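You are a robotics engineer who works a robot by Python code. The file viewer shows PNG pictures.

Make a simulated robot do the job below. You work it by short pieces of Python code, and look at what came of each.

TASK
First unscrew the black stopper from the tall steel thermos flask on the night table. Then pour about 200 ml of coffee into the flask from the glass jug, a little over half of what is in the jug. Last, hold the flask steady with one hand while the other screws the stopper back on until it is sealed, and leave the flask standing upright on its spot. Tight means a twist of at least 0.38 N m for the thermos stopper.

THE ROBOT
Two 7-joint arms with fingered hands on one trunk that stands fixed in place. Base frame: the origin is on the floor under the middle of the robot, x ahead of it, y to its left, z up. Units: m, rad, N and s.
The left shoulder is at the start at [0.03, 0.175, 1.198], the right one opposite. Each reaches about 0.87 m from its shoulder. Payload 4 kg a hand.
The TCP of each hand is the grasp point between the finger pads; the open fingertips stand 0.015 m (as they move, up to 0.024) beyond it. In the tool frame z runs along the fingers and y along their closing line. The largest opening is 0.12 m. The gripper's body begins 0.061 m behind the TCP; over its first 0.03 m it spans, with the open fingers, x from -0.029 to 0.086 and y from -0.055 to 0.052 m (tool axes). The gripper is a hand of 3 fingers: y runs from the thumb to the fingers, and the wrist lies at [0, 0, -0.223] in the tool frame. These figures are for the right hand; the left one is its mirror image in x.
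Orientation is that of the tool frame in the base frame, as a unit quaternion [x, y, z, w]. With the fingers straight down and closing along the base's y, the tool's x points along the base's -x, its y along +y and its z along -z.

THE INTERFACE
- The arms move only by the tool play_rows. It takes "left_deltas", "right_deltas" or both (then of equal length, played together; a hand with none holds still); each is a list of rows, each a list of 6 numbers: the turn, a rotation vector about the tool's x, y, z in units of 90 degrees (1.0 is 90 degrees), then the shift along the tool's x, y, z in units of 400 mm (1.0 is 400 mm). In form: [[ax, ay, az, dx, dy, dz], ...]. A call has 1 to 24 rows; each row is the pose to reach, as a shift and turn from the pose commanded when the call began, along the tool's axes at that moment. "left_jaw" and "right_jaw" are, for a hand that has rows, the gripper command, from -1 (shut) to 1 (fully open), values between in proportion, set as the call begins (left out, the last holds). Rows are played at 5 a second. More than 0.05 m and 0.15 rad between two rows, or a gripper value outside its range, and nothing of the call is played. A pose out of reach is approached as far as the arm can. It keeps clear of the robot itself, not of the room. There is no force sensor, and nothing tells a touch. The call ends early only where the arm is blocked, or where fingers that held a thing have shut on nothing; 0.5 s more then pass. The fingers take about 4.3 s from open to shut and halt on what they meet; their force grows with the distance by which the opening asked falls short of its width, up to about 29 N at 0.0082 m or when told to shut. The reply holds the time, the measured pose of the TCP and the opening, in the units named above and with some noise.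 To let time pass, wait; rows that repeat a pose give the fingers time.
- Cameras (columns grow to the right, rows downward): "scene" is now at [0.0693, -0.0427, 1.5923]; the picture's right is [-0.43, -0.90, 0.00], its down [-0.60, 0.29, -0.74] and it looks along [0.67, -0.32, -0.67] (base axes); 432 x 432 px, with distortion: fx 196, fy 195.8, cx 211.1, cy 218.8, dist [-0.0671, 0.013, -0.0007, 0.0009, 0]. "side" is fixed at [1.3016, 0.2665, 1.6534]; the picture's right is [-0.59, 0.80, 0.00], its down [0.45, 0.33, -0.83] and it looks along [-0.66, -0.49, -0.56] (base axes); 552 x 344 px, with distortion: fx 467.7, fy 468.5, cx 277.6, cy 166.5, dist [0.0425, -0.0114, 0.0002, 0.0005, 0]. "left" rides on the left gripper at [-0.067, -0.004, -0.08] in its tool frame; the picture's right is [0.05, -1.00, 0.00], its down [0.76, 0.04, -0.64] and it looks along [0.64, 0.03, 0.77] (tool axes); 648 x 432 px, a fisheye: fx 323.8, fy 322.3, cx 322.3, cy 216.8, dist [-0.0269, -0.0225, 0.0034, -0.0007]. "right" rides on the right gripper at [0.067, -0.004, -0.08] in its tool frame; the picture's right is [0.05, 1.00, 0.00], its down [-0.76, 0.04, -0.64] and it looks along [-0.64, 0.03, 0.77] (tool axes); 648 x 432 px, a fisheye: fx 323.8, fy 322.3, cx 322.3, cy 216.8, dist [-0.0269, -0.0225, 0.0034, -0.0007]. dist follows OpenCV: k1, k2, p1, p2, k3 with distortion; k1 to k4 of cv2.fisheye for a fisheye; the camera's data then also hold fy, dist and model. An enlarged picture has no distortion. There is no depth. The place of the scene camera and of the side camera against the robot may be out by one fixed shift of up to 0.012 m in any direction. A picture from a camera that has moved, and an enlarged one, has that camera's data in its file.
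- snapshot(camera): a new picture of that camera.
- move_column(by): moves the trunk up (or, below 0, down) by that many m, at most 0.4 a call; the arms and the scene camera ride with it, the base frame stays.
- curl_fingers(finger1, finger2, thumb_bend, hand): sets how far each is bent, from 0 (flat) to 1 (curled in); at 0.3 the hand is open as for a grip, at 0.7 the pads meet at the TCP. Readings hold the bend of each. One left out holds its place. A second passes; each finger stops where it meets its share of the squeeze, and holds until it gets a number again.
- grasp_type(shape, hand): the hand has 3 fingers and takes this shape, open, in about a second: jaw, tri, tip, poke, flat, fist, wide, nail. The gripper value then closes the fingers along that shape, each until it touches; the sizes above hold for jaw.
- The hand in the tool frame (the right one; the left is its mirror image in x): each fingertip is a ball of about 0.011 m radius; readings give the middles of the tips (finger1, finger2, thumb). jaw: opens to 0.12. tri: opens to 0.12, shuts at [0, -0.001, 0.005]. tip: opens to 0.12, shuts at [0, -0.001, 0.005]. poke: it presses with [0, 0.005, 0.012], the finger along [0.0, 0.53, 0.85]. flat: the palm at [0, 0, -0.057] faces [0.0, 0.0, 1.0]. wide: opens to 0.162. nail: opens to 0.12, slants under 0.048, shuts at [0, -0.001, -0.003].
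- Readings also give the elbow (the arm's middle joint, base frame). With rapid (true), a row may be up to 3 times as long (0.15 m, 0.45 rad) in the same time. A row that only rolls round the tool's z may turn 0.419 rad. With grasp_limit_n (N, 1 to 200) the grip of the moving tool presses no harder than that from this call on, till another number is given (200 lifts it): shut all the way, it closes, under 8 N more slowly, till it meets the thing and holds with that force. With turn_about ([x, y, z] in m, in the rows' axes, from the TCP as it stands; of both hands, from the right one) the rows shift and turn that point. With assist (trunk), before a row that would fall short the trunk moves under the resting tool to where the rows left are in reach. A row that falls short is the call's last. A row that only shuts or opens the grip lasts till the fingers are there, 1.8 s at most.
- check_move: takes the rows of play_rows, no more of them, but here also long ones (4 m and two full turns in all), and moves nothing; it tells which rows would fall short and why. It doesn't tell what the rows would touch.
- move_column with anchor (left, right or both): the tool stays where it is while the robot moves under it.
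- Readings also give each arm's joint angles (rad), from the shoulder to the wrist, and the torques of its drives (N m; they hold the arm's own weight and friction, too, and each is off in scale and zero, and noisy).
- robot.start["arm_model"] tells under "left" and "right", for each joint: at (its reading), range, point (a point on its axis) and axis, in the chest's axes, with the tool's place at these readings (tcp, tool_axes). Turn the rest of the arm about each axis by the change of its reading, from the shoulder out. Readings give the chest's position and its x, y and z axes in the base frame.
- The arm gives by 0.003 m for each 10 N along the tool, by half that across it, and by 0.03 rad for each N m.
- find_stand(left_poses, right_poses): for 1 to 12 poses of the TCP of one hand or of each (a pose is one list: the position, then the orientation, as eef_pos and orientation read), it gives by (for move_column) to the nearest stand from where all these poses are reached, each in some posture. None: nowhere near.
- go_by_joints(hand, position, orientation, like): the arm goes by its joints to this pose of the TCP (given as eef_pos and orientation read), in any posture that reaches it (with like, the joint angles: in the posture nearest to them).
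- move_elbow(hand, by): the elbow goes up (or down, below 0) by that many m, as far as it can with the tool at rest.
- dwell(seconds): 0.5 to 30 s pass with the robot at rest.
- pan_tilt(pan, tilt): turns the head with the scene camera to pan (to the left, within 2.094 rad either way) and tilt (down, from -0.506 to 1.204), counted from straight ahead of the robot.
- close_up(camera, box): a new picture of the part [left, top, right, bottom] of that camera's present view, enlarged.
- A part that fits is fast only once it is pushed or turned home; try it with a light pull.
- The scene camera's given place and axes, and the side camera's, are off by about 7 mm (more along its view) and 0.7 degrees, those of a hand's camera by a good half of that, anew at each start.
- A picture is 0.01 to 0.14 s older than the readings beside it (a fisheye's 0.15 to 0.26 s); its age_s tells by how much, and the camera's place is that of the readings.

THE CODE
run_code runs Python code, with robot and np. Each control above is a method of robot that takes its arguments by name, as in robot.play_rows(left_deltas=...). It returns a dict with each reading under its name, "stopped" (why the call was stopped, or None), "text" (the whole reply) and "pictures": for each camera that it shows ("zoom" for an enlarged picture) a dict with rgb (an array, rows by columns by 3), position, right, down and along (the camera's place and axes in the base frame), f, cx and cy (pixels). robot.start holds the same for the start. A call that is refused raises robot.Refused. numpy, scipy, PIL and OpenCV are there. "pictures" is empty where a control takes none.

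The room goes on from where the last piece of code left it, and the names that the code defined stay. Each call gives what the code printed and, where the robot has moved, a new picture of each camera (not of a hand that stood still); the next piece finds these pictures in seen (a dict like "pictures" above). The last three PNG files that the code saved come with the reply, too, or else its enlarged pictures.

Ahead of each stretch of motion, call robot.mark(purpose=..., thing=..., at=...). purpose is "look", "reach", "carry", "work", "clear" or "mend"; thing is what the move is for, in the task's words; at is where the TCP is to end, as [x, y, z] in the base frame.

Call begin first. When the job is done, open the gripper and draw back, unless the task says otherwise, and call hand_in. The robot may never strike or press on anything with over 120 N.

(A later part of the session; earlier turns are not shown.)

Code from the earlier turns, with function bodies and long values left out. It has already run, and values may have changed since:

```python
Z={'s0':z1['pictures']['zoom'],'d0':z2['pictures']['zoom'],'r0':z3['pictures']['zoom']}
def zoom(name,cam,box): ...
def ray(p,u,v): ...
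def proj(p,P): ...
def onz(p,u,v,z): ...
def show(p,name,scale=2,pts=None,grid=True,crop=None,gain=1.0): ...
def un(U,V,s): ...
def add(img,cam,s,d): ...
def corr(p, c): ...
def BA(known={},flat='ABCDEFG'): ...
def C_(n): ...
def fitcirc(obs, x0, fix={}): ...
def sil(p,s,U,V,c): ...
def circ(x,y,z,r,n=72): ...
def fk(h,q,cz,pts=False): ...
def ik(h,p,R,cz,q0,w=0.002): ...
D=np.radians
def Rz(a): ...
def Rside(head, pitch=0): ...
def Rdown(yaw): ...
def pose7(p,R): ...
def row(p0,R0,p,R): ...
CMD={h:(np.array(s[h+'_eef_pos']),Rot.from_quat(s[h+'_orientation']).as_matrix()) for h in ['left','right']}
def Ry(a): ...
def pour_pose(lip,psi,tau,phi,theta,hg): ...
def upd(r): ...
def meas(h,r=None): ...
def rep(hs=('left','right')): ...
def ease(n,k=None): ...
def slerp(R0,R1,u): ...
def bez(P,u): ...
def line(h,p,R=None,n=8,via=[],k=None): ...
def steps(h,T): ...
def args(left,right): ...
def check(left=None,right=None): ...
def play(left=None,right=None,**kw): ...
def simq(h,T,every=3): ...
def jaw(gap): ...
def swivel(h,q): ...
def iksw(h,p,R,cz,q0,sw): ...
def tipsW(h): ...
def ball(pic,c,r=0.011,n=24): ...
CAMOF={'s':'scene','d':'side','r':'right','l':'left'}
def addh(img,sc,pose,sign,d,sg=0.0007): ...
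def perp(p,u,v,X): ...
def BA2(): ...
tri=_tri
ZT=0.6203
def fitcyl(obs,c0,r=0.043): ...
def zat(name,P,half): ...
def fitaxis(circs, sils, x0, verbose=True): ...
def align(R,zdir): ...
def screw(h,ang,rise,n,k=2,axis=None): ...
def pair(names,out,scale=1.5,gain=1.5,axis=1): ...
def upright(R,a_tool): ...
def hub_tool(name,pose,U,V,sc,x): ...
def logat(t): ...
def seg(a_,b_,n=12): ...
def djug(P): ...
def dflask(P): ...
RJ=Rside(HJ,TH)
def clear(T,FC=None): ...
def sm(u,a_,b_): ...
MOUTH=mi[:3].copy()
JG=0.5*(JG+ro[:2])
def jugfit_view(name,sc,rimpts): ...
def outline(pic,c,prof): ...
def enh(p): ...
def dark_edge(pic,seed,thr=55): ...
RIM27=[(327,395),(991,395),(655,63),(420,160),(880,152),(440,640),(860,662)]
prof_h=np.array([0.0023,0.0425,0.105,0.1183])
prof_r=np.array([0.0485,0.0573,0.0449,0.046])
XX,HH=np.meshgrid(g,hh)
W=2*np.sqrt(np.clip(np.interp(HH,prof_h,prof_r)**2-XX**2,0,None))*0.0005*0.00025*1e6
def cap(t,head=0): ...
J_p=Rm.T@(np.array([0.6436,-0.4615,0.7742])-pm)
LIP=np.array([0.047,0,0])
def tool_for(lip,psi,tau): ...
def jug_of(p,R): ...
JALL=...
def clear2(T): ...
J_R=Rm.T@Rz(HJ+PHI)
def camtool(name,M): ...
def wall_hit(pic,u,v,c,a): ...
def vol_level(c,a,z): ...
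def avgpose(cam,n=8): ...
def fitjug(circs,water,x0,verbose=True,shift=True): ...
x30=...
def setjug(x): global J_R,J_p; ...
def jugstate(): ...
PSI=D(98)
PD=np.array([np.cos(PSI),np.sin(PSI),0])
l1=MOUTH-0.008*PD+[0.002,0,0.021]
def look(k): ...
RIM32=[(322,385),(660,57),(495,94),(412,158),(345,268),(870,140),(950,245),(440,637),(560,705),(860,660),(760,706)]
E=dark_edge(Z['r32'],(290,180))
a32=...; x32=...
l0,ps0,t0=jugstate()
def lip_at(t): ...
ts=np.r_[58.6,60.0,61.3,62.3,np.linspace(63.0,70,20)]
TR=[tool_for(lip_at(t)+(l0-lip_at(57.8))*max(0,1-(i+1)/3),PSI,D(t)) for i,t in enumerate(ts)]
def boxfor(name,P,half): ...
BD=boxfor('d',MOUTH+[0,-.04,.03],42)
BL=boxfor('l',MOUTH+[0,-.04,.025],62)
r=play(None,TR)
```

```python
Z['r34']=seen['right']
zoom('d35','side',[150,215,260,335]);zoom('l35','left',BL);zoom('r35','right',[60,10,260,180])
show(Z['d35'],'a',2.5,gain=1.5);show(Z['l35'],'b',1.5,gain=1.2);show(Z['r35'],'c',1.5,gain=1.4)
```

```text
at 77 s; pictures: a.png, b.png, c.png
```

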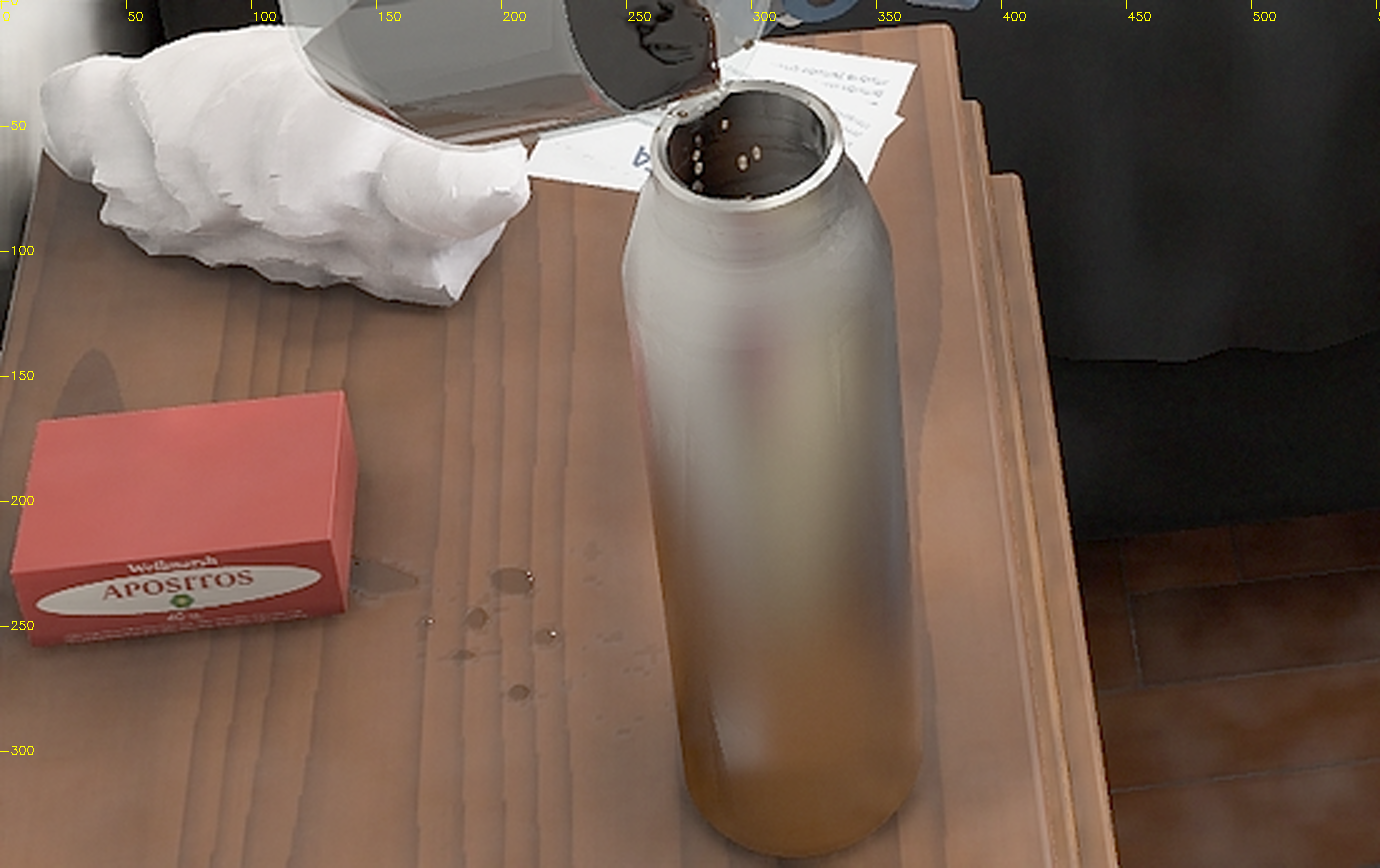

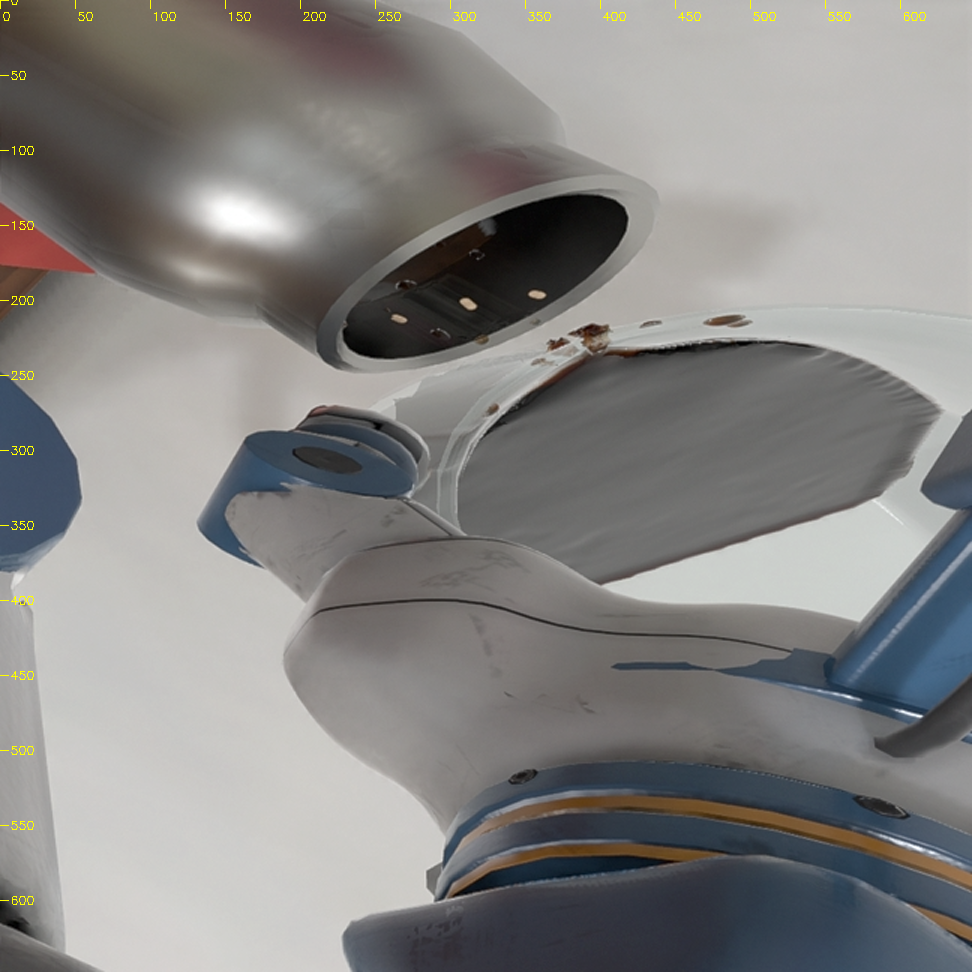

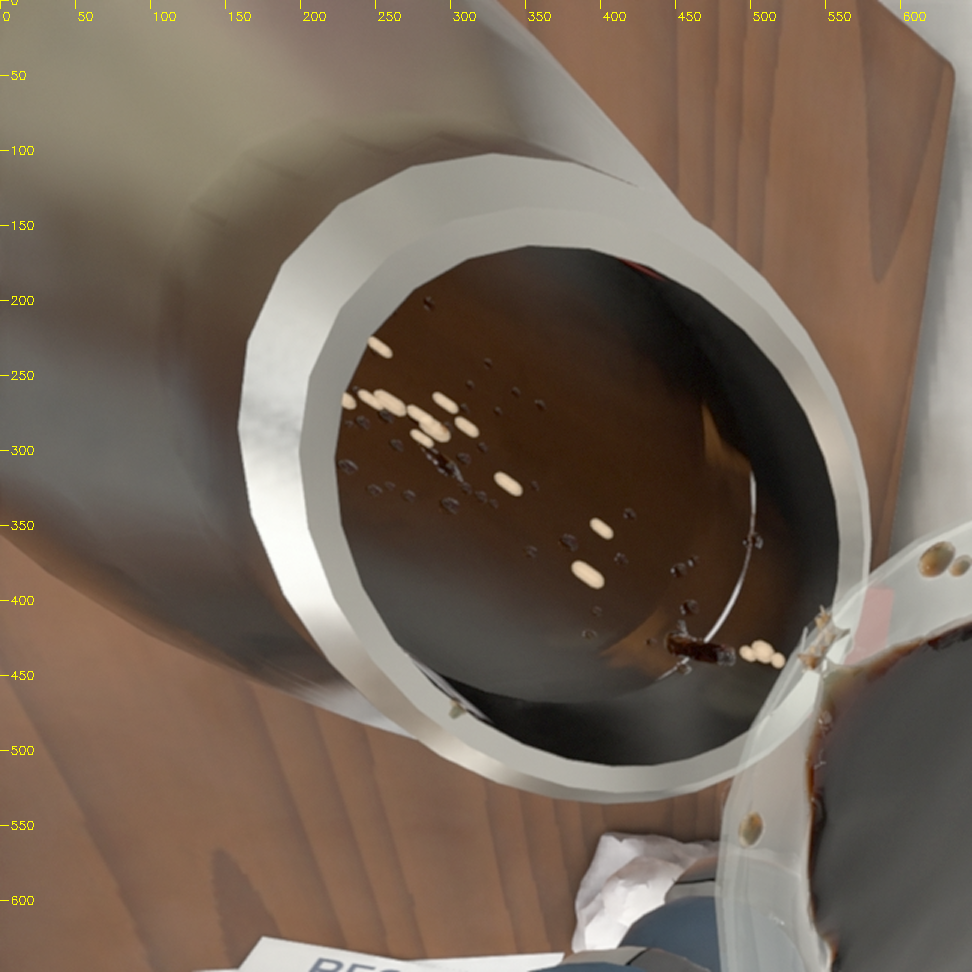

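```python
Z['r36']=robot.snapshot(camera='right')['pictures']['right'];zoom('d36','side',BD);zoom('l36','left',BL)
print('stream ends',tri([(C_('l34'),*un(505,375,1.5)),(C_('d34'),*un(803,505,2.5))])[0]-MOUTH,tri([(C_('l34'),*un(640,322,1.5)),(C_('d34'),*un(715,562,2.5))])[0]-MOUTH)
print('mouth by left',fitcirc([(C_('l34'),1.5,[(342,335),(628,215),(590,194),(385,359),(460,234),(520,326)])],[*MOUTH,.0247],{2:MOUTH[2]})[0][:3]-MOUTH)
print('drops',[onz(C_('d35'),*un(U,V,2.5),ZT)[:2].round(3) for U,V in [(385,578),(513,580),(518,692),(600,640)]])
show(Z['r36'],'a',2,gain=1.0);show(Z['l36'],'b',1.5,gain=1.0);show(Z['d36'],'c',2.5,gain=1.3)
```

```text
stream ends [-0.0098 -0.0083  0.0176] [ 0.0148 -0.0113  0.0155]
mouth by left [0.0003 0.0007 0.    ]
drops [array([ 0.778, -0.506]), array([ 0.75 , -0.467]), array([ 0.785, -0.427]), array([ 0.75, -0.42])]
at 83 s; pictures: a.png, b.png, c.png
```

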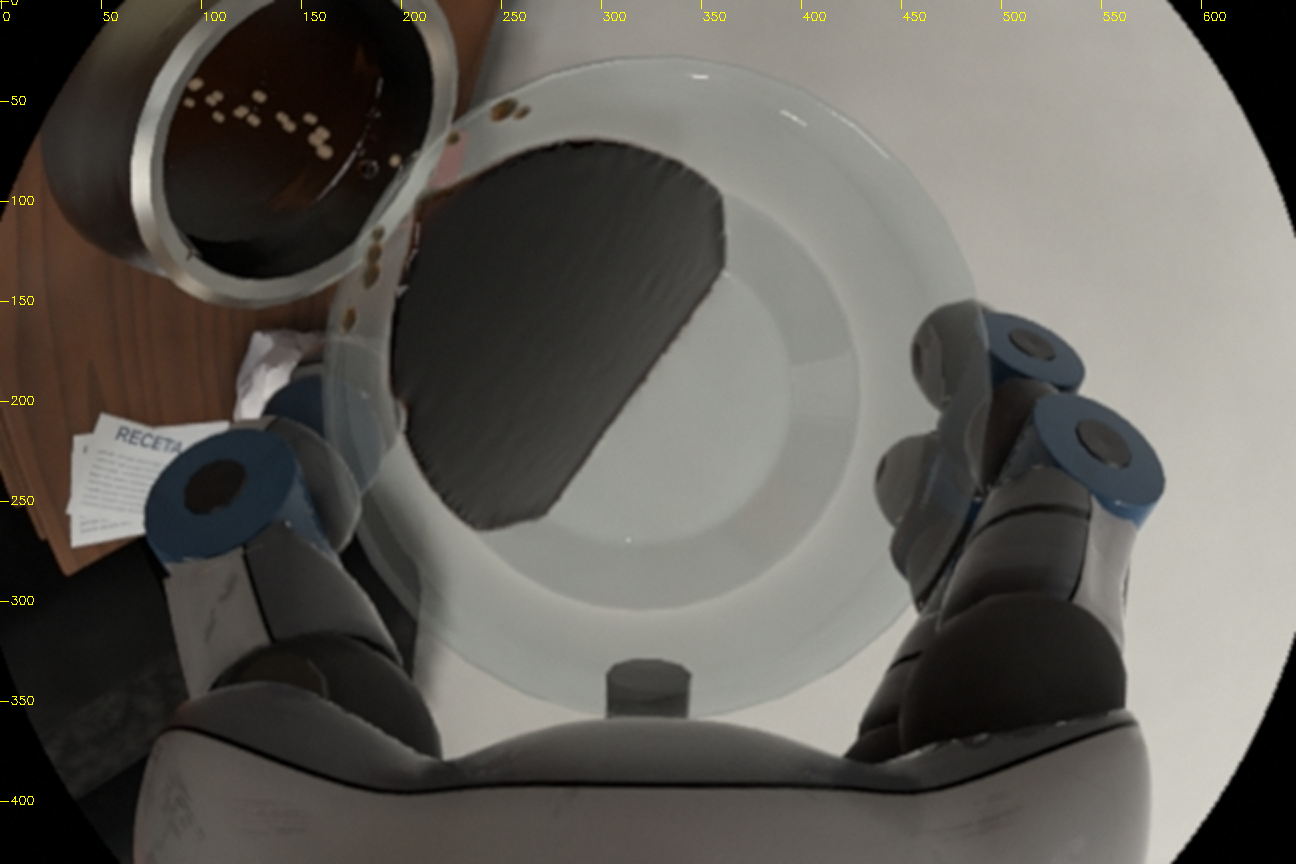

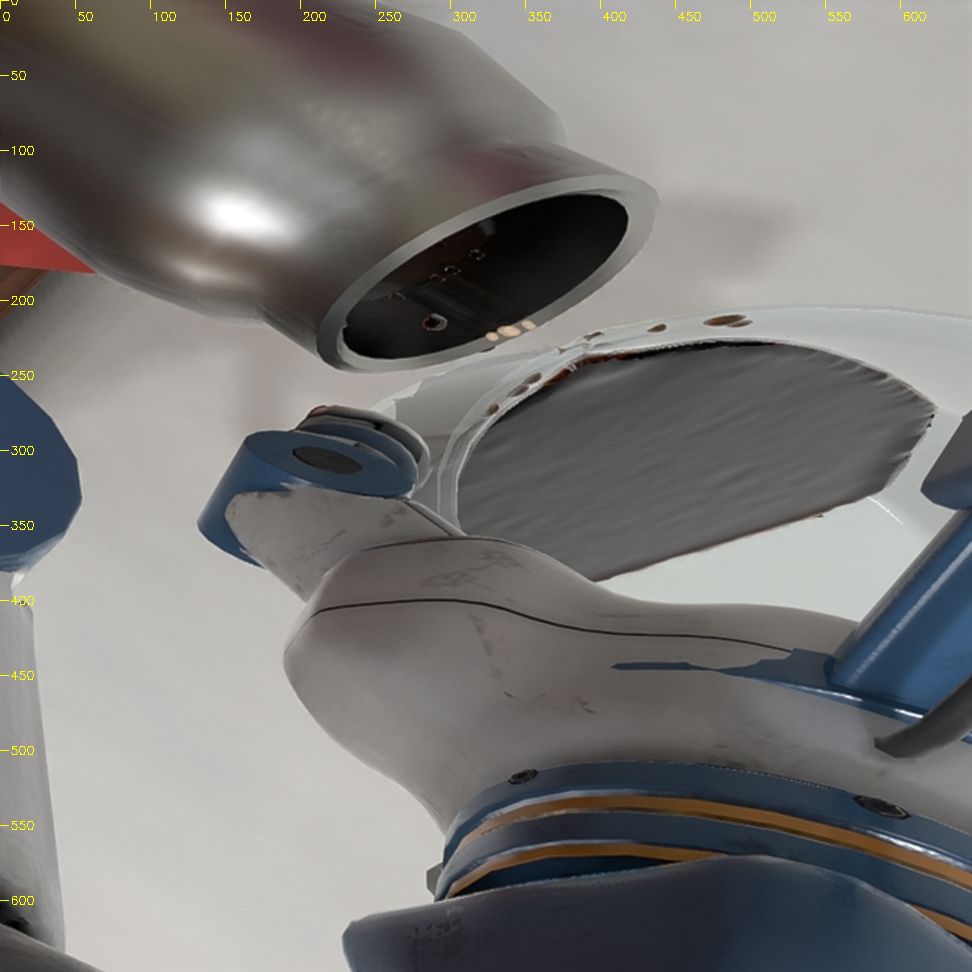

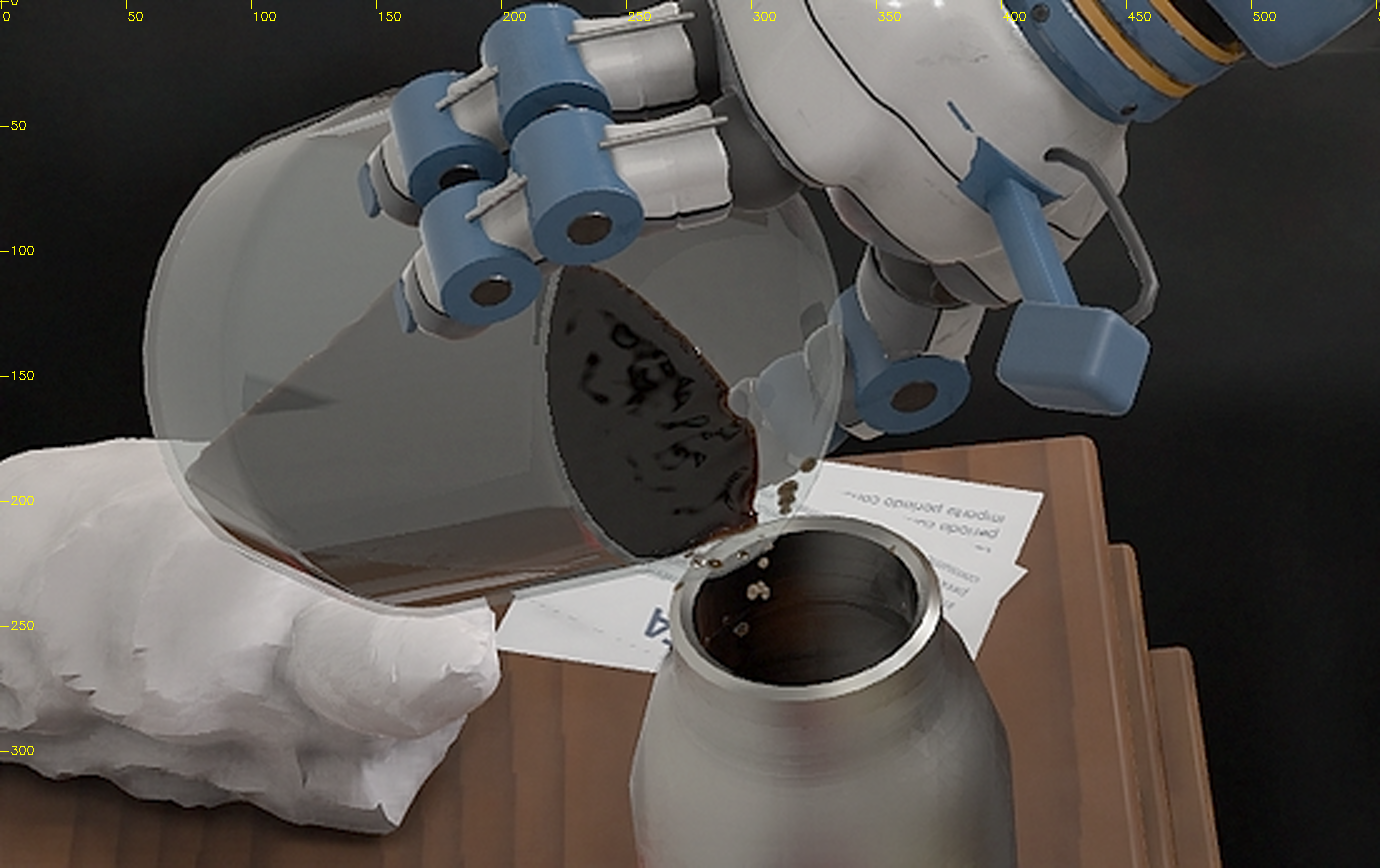

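```python
def camM(p): return np.stack([p['right'],p['down'],p['along']],1)
p32=C_('r32');JC_c=camM(p32).T@(x32[:3]-x32[6:9]-p32['position']);JC_a=camM(p32).T@a32
def vol_floor(name,seed=(260,150),verbose=True):
    p=C_(name);c=p['position']+camM(p)@JC_c;a=camM(p)@JC_a
    E=dark_edge(Z[name],seed,thr=75);zs=[]
    for u,v in E[::3]:
        o,d=ray(p,u,v);cf=c-(.1183-prof_h[0])*a;P=o+d*((cf-o)@a)/(d@a)
        if np.linalg.norm(P-cf)<0.040: zs.append(P[2])
    z=np.median(zs);t=np.arccos(a[2]);lipz=c[2]-0.046*np.sin(t)
    if verbose: print(name,'tilt %.1f head %.4f (n %d sd %.4f) vol %.0f cap %.0f'%(np.degrees(t),z-lipz,len(zs),np.std(zs),vol_level(c,a,z),cap(t)))
    return vol_level(c,a,z),np.degrees(t)
for n_ in ['r30','r32','r34','r36']: vol_floor(n_)
```

```text
r30 tilt 45.6 head -0.0218 (n 13 sd 0.0008) vol 339 cap 588
r32 tilt 57.8 head -0.0041 (n 29 sd 0.0002) vol 343 cap 391
r34 tilt 69.8 head 0.0044 (n 35 sd 0.0003) vol 263 cap 217
r36 tilt 69.8 head 0.0017 (n 34 sd 0.0002) vol 235 cap 217
at 83 s; pictures: none, as the robot has not moved
```

```python
Z['r37']=robot.snapshot(camera='right')['pictures']['right']
Vm,tn=vol_floor('r37');V0_=Vm-6
TT=np.arange(60,86,2.0);CAPT=np.array([cap(D(t)) for t in TT]);AREA=np.array([(cap(D(t),.004)-c_)/.004 for t,c_ in zip(TT,CAPT)])
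def simpour(ts,C=0.65):
    V=V0_;tt=np.arange(0,len(ts)*.2+1,.02);ang=np.interp(tt,np.arange(len(ts)+1)*.2,np.r_[tn,ts]);cp=np.interp(ang,TT,CAPT);ar=np.interp(ang,TT,AREA);qm=0
    for c_,a_ in zip(cp,ar):
        q=C*1e6*max(0,(V-c_)/a_)**2;V-=q*.02;qm=max(qm,q)
    return V,qm
def prof(top): return np.r_[tn+.5,tn+1.7,tn+3.0,np.linspace(tn+4.0,top,17),top-1.5,top-4.5,top-7.5,top-9]
tops=np.arange(78,84,.25);rem=np.array([simpour(prof(t))[0] for t in tops]);top_=float(np.interp(-134,-rem,tops))
ts=prof(top_);print(V0_,top_,simpour(ts),simpour(ts,.5),simpour(ts,1.0))
NEAR=JALL[(JALL[:,0]>0.03)&(JALL[:,2]>-0.05)]
def hmin(t):
    P=(NEAR-LIP)@Ry(D(t)).T+[-0.003,0,0];m=np.hypot(P[:,0],P[:,1])<0.0295;return -P[m,2].min()+0.0035
l0,ps0,t0=jugstate();dt_=np.degrees(t0)-tn
def lip2(t): return MOUTH-0.0025*PD+[-0.0015,0,hmin(t)]
TR=[tool_for(lip2(t)+(l0-lip2(tn))*max(0,1-(i+1)/2),PSI,D(t+dt_)) for i,t in enumerate(ts)]
print([round(hmin(t),4) for t in (70,75,80)],steps('right',TR))
assert 79<top_<83 and 0.008<hmin(75)<0.018
robot.mark(purpose='work',thing='coffee',at=[float(x) for x in TR[-1][0]])
r=play(None,TR);rep(['right'])
zoom('l38','left',BL);zoom('d38','side',[150,215,260,335]);Z['r38']=robot.snapshot(camera='right')['pictures']['right']
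vol_floor('r38',seed=(245,145))
show(Z['r38'],'a',2,gain=1.0);show(Z['l38'],'b',1.5,gain=1.0);show(Z['d38'],'c',2.5,gain=1.5)
```

```text
r37 tilt 69.8 head 0.0014 (n 34 sd 0.0002) vol 231 cap 217
225.3539397464442 81.71141756893827 (np.float64(134.00089116529108), np.float64(27.778997406861347)) (np.float64(140.86698914954826), np.float64(27.259543390905293)) (np.float64(124.17107892334148), np.float64(28.873350951981326))
[np.float64(0.0145), np.float64(0.0124), np.float64(0.0103)] (np.float64(0.0038), 0.0524)
t 92.8 stopped None chest [-0.0004, -0.0007, 0.9984]
right [ 0.7407 -0.3638  0.9741] err [-0.0012  0.0005  0.0002] rot [0.0034 0.0017 0.0016] gap 0.0909 
   q [0.309, 0.916, 0.553, 1.08, 1.306, -1.014, -1.951] tq [-5.7, -29.16, 7.29, -7.48, -2.53, 0.23, -0.19] 
   tips [[0.0155, 0.0554, 0.0052], [-0.0148, 0.0579, 0.0045], [-0.0004, -0.0548, 0.0035]] [0.4, 0.38, 0.41]
r38 tilt 72.8 head -0.0044 (n 32 sd 0.0002) vol 140 cap 180
at 94 s; pictures: scene, right, side, a.png, b.png, c.png
```

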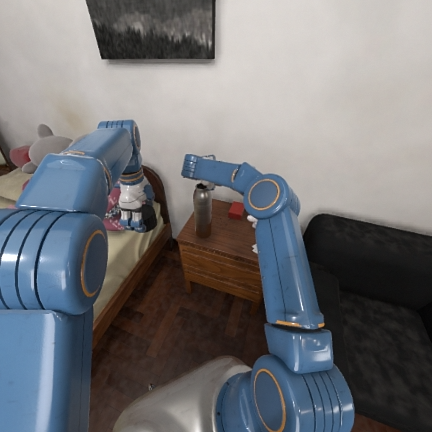

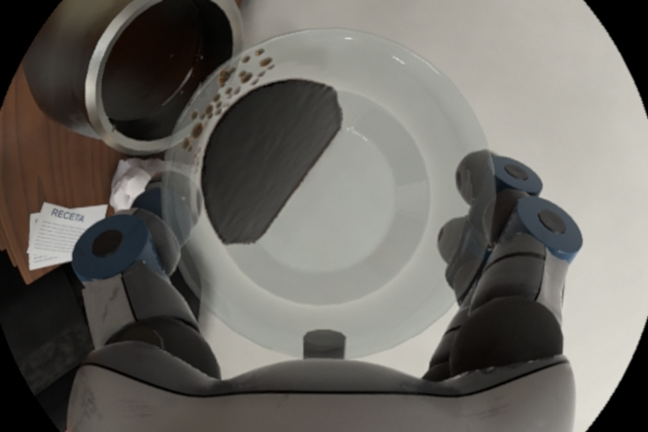

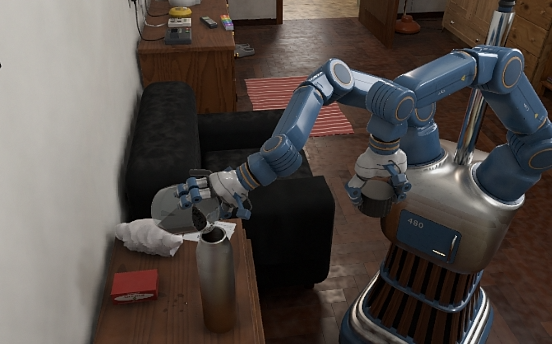

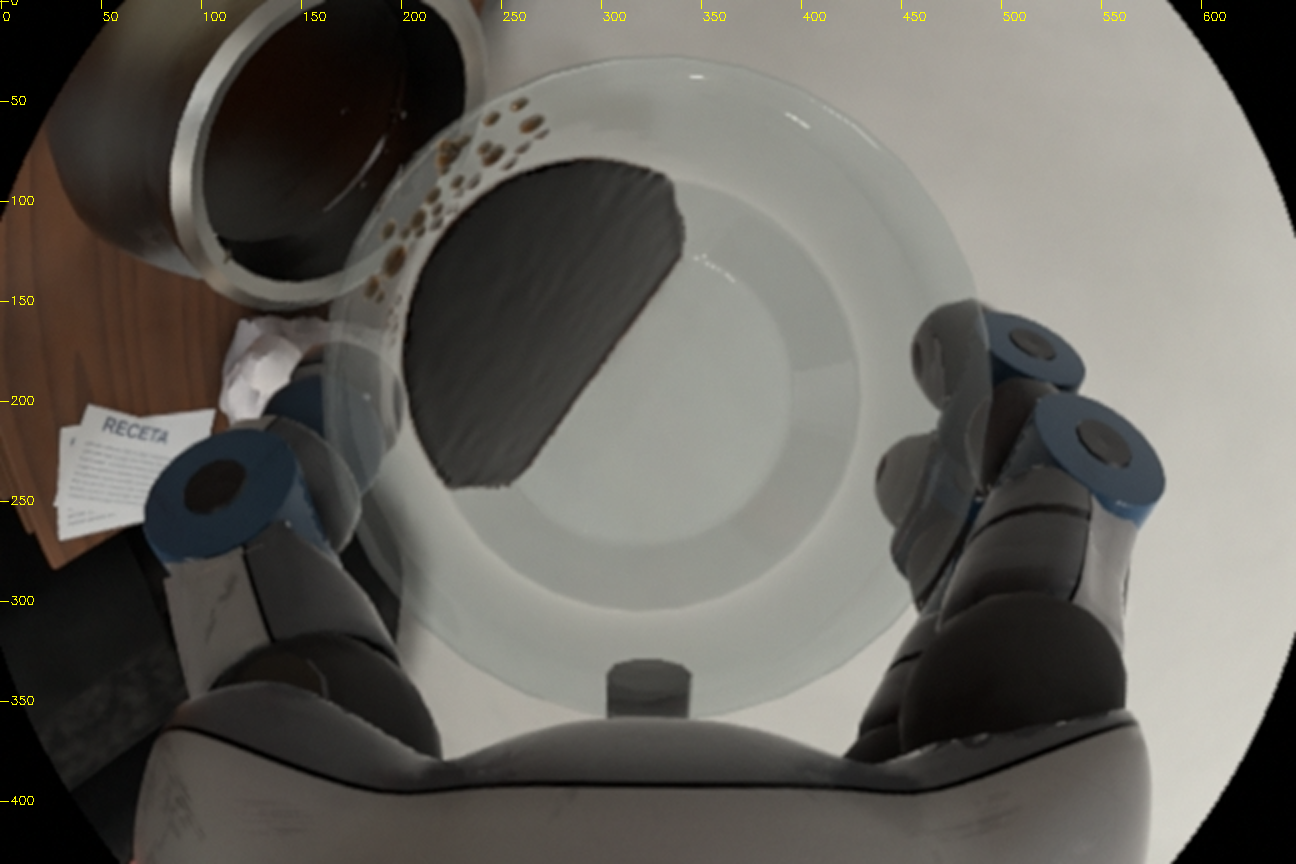

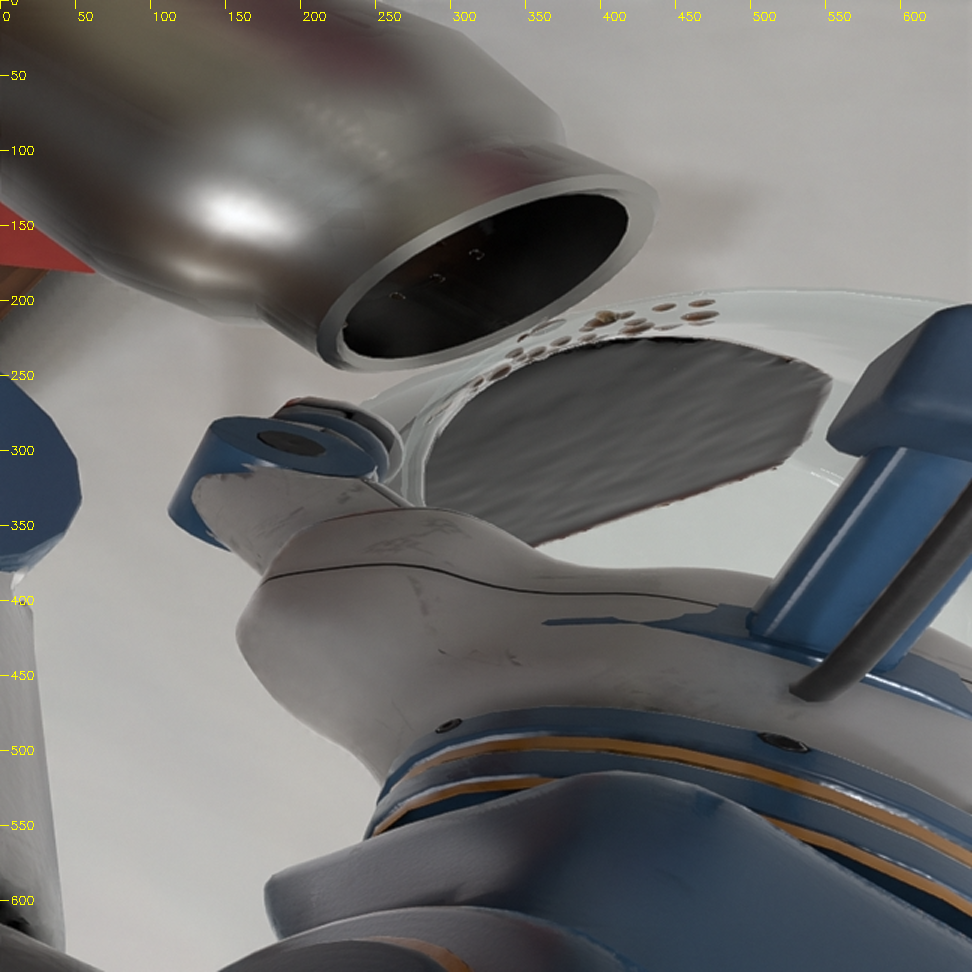

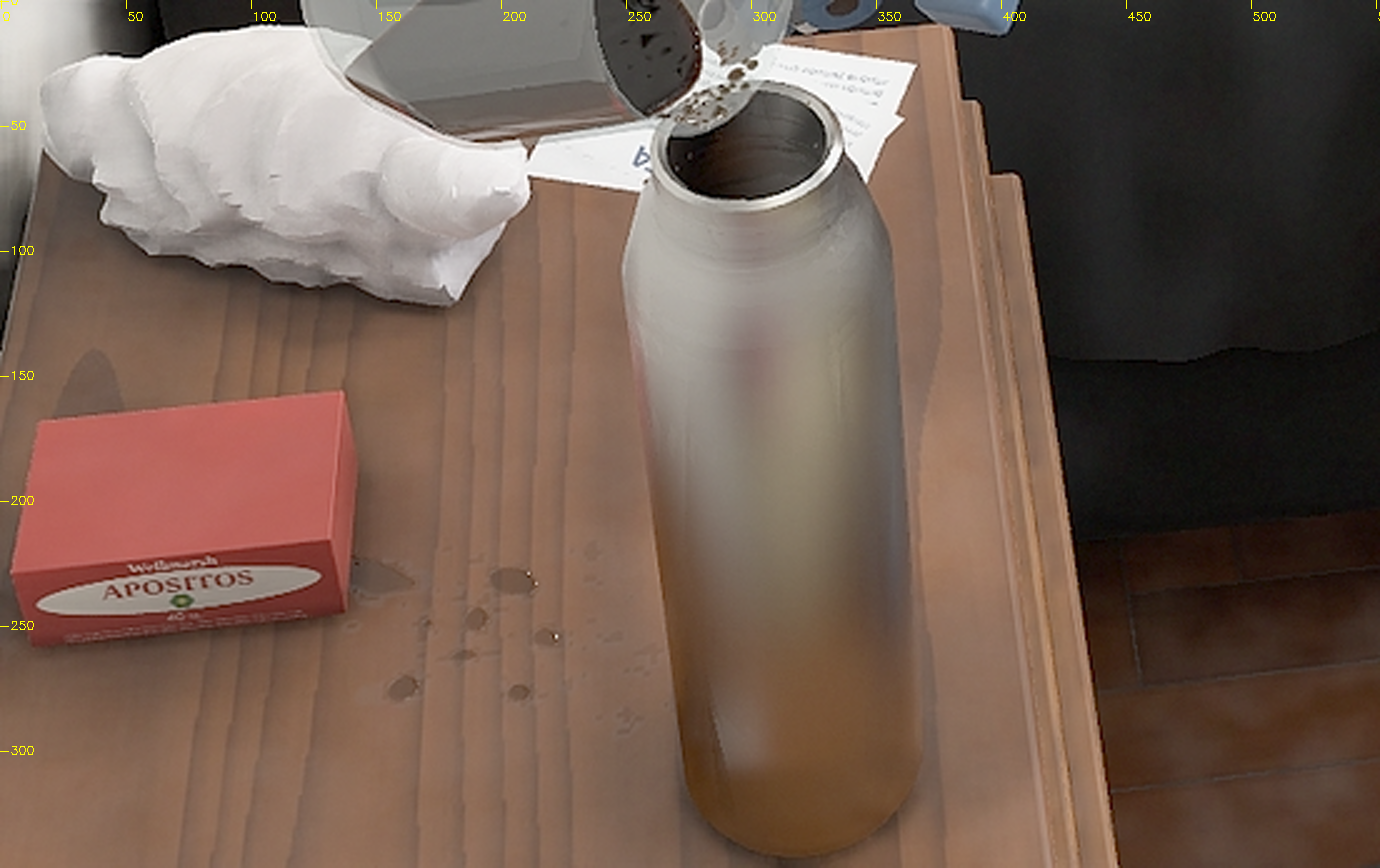

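```python
l0,ps0,t0=jugstate()
yy=(J_R.T)[:,1];ps_end=np.arctan2(RJ[1,1],RJ[0,1])-np.arctan2(yy[1],yy[0]);print(np.degrees(ps_end))
JG0=np.array([0.6432,-0.4605])
l1=np.r_[JG0,ZT+0.1183+0.018]+Rz(ps_end)@LIP
TR=[tool_for(bez([l0,l0-0.05*PD+[0,0,0.055],l1+[0.005,0.005,0.13],l1],u),ps0+(ps_end-ps0)*(0.6*u+0.4*sm(u,0,1)),t0*(1-u)**1.5) for u in ease(24,5)]
clear2(TR[:12]);print(steps('right',TR))
txt=robot.check_move(**args(None,TR))['text'];print(txt)
mc=min(dflask(jug_of(p,R)[0]+JALL@jug_of(p,R)[1].T-MOUTH) for p,R in TR[1:8])
if 'every row' in txt and mc>0.0025 and steps('right',TR)[1]<0.15:
    robot.mark(purpose='carry',thing='glass jug',at=[float(x) for x in TR[-1][0]-[0,0,0.018]])
    r=play(None,TR);rep(['right'])
    Z['r40']=robot.snapshot(camera='right')['pictures']['right'];show(enh(Z['r40']),'a',2)
    show(zat('s40',np.r_[JG,0.71],25),'b',2,gain=1.3);show(zat('l40',np.r_[JG,0.70],50),'c',1.5,gain=1.3)
```

```text
11.4868268600934
0 [ 0.742 -0.366  0.974] tilt 72.3 jug 0.0023 hand 0.0081 reach 0.589
1 [ 0.742 -0.369  0.976] tilt 70.6 jug 0.0047 hand 0.0095 reach 0.592
2 [ 0.741 -0.375  0.977] tilt 67.8 jug 0.0086 hand 0.0121 reach 0.598
3 [ 0.739 -0.383  0.978] tilt 63.9 jug 0.0130 hand 0.0158 reach 0.606
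4 [ 0.736 -0.393  0.977] tilt 59.0 jug 0.0184 hand 0.0203 reach 0.614
5 [ 0.731 -0.404  0.974] tilt 53.7 jug 0.0234 hand 0.0250 reach 0.620
6 [ 0.724 -0.413  0.969] tilt 48.6 jug 0.0275 hand 0.0295 reach 0.624
7 [ 0.717 -0.422  0.962] tilt 43.7 jug 0.0305 hand 0.0338 reach 0.626
8 [ 0.709 -0.43   0.952] tilt 38.9 jug 0.0338 hand 0.0369 reach 0.624
9 [ 0.7   -0.437  0.941] tilt 34.3 jug 0.0383 hand 0.0379 reach 0.620
10 [ 0.691 -0.443  0.928] tilt 29.9 jug 0.0448 hand 0.0381 reach 0.614
11 [ 0.683 -0.447  0.914] tilt 25.8 jug 0.0518 hand 0.0377 reach 0.606
(np.float64(0.0209), 0.1218)
every row is in reach
right fingertips at the last pose, as now bent (base frame): [[0.61, -0.506, 0.739], [0.591, -0.49, 0.72], [0.678, -0.417, 0.729]]
t 99.0 stopped None chest [-0.0004, -0.0008, 0.9984]
right [ 0.6389 -0.4553  0.733 ] err [ 0.0007 -0.0003  0.0009] rot [-0.0014  0.0005  0.0038] gap 0.0905 
   q [0.675, 1.052, 0.534, 1.314, 1.279, -0.798, 0.002] tq [-5.03, -27.64, 8.36, -5.61, -1.64, -0.16, -0.04] 
   tips [[0.0155, 0.0554, 0.0052], [-0.0148, 0.0579, 0.0045], [-0.0004, -0.0548, 0.0035]] [0.4, 0.38, 0.41]
at 99 s; pictures: scene, right, side, a.png, b.png, c.png
```

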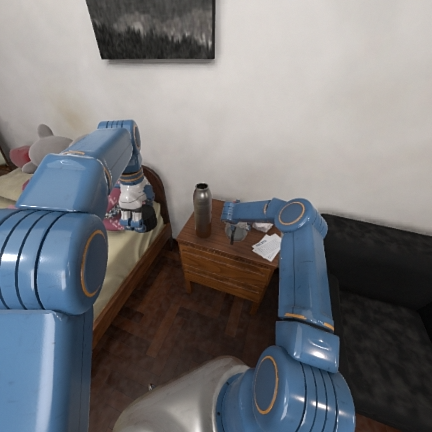

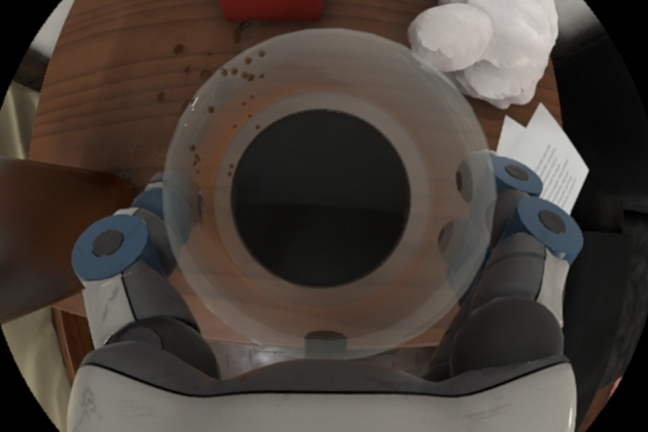

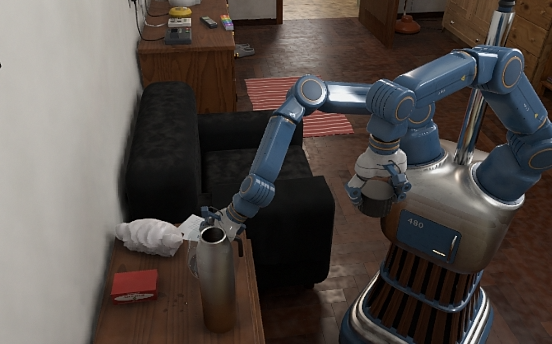

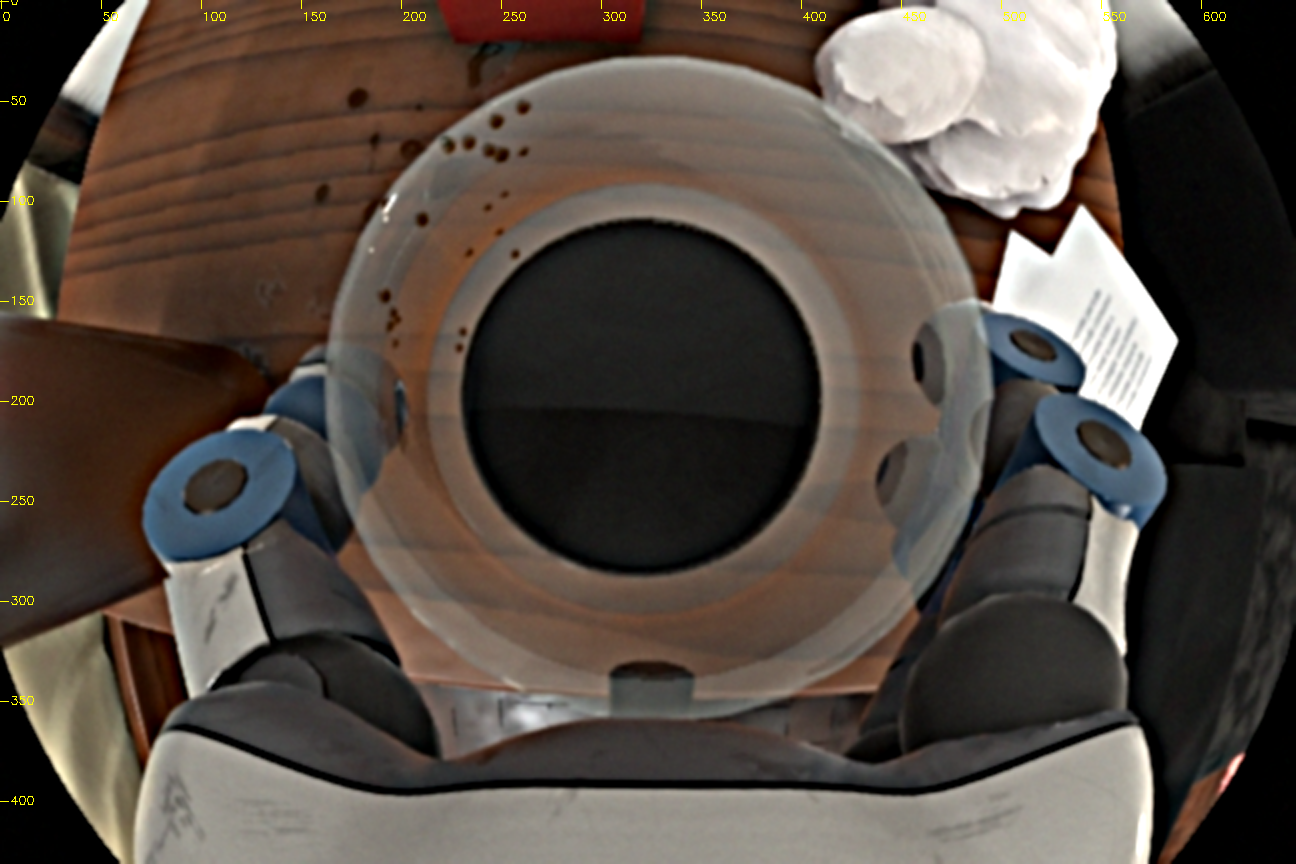

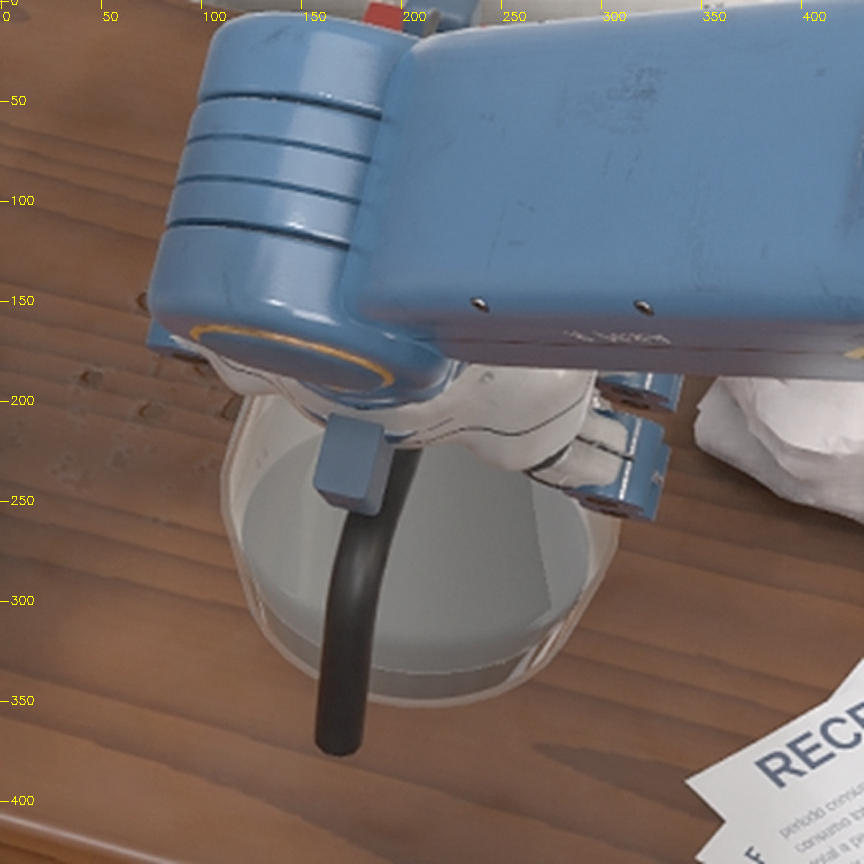

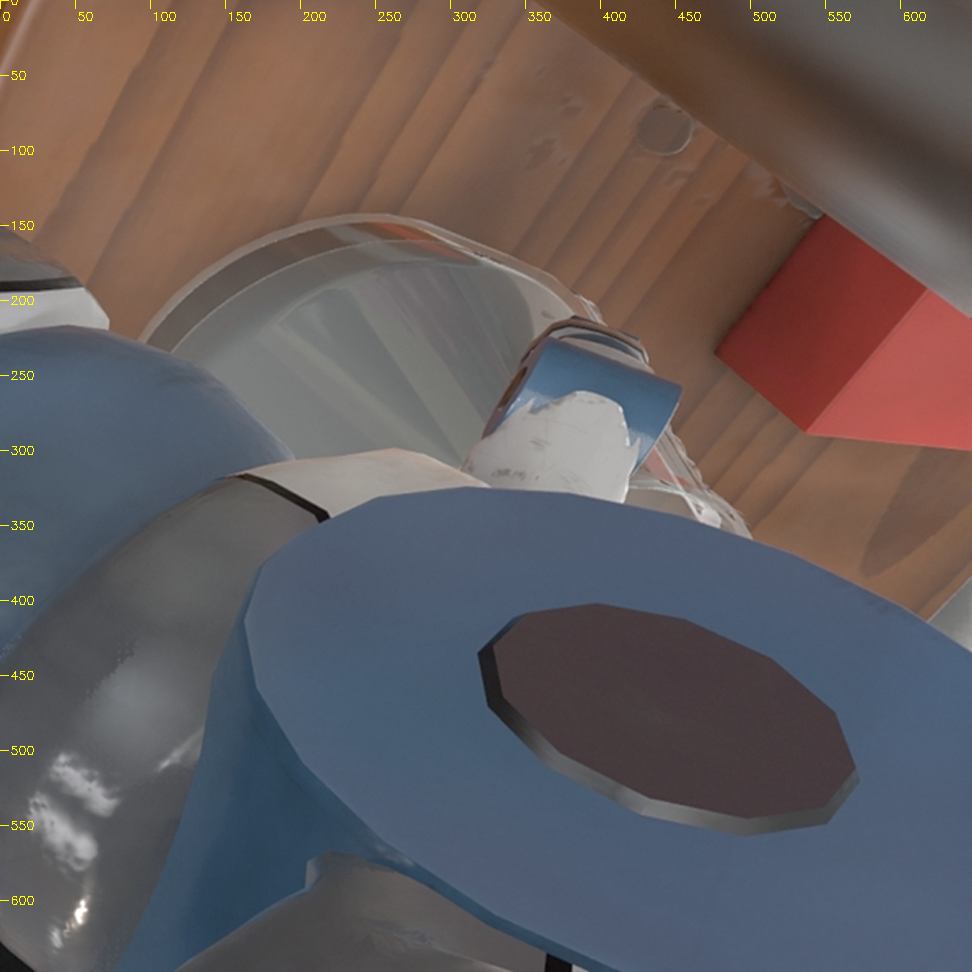

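```python
RIM40=[(326,390),(993,390),(660,55),(495,93),(412,158),(950,245),(440,637),(560,703),(860,660),(760,706)]
for nm,RM in [('r27',RIM27),('r40',RIM40)]:
    rr,_=fitcirc([(C_(nm),2,RM)],[.643,-.46,.76,.048],{3:0.0481});E=[tuple(e) for e in dark_edge(Z[nm],(322,200))[::12]]
    r_=0.055
    for _ in range(30):
        cc,e=fitcirc([(C_(nm),1,E)],[.643,-.46,.68,.057],{3:r_});h_=cc[2]-(rr[2]-0.0015)+0.1183;r_=0.6*r_+0.4*np.interp(h_,prof_h,prof_r)
    print(nm,'rim',rr,'coffee',cc,'h %.4f vol %.0f'%(h_,W[HH<h_].sum()))
```

```text
r27 rim [ 0.6436 -0.4615  0.7751  0.0481] coffee [ 0.6446 -0.4627  0.6954  0.0568] h 0.0401 vol 329
r40 rim [ 0.6432 -0.4632  0.7588  0.0481] coffee [ 0.6429 -0.4648  0.6595  0.0525] h 0.0205 vol 146
at 99 s; pictures: none, as the robot has not moved
```

```python
zat('s41',np.r_[JG,0.675],16);show(enh(Z['s41']),'a',2.5)
zoom('l41','left',[470,155,530,205]);show(enh(Z['l41']),'b',2)
show(enh(Z['s27']),'c',2.5)
```

```text
at 99 s; pictures: a.png, b.png, c.png
```

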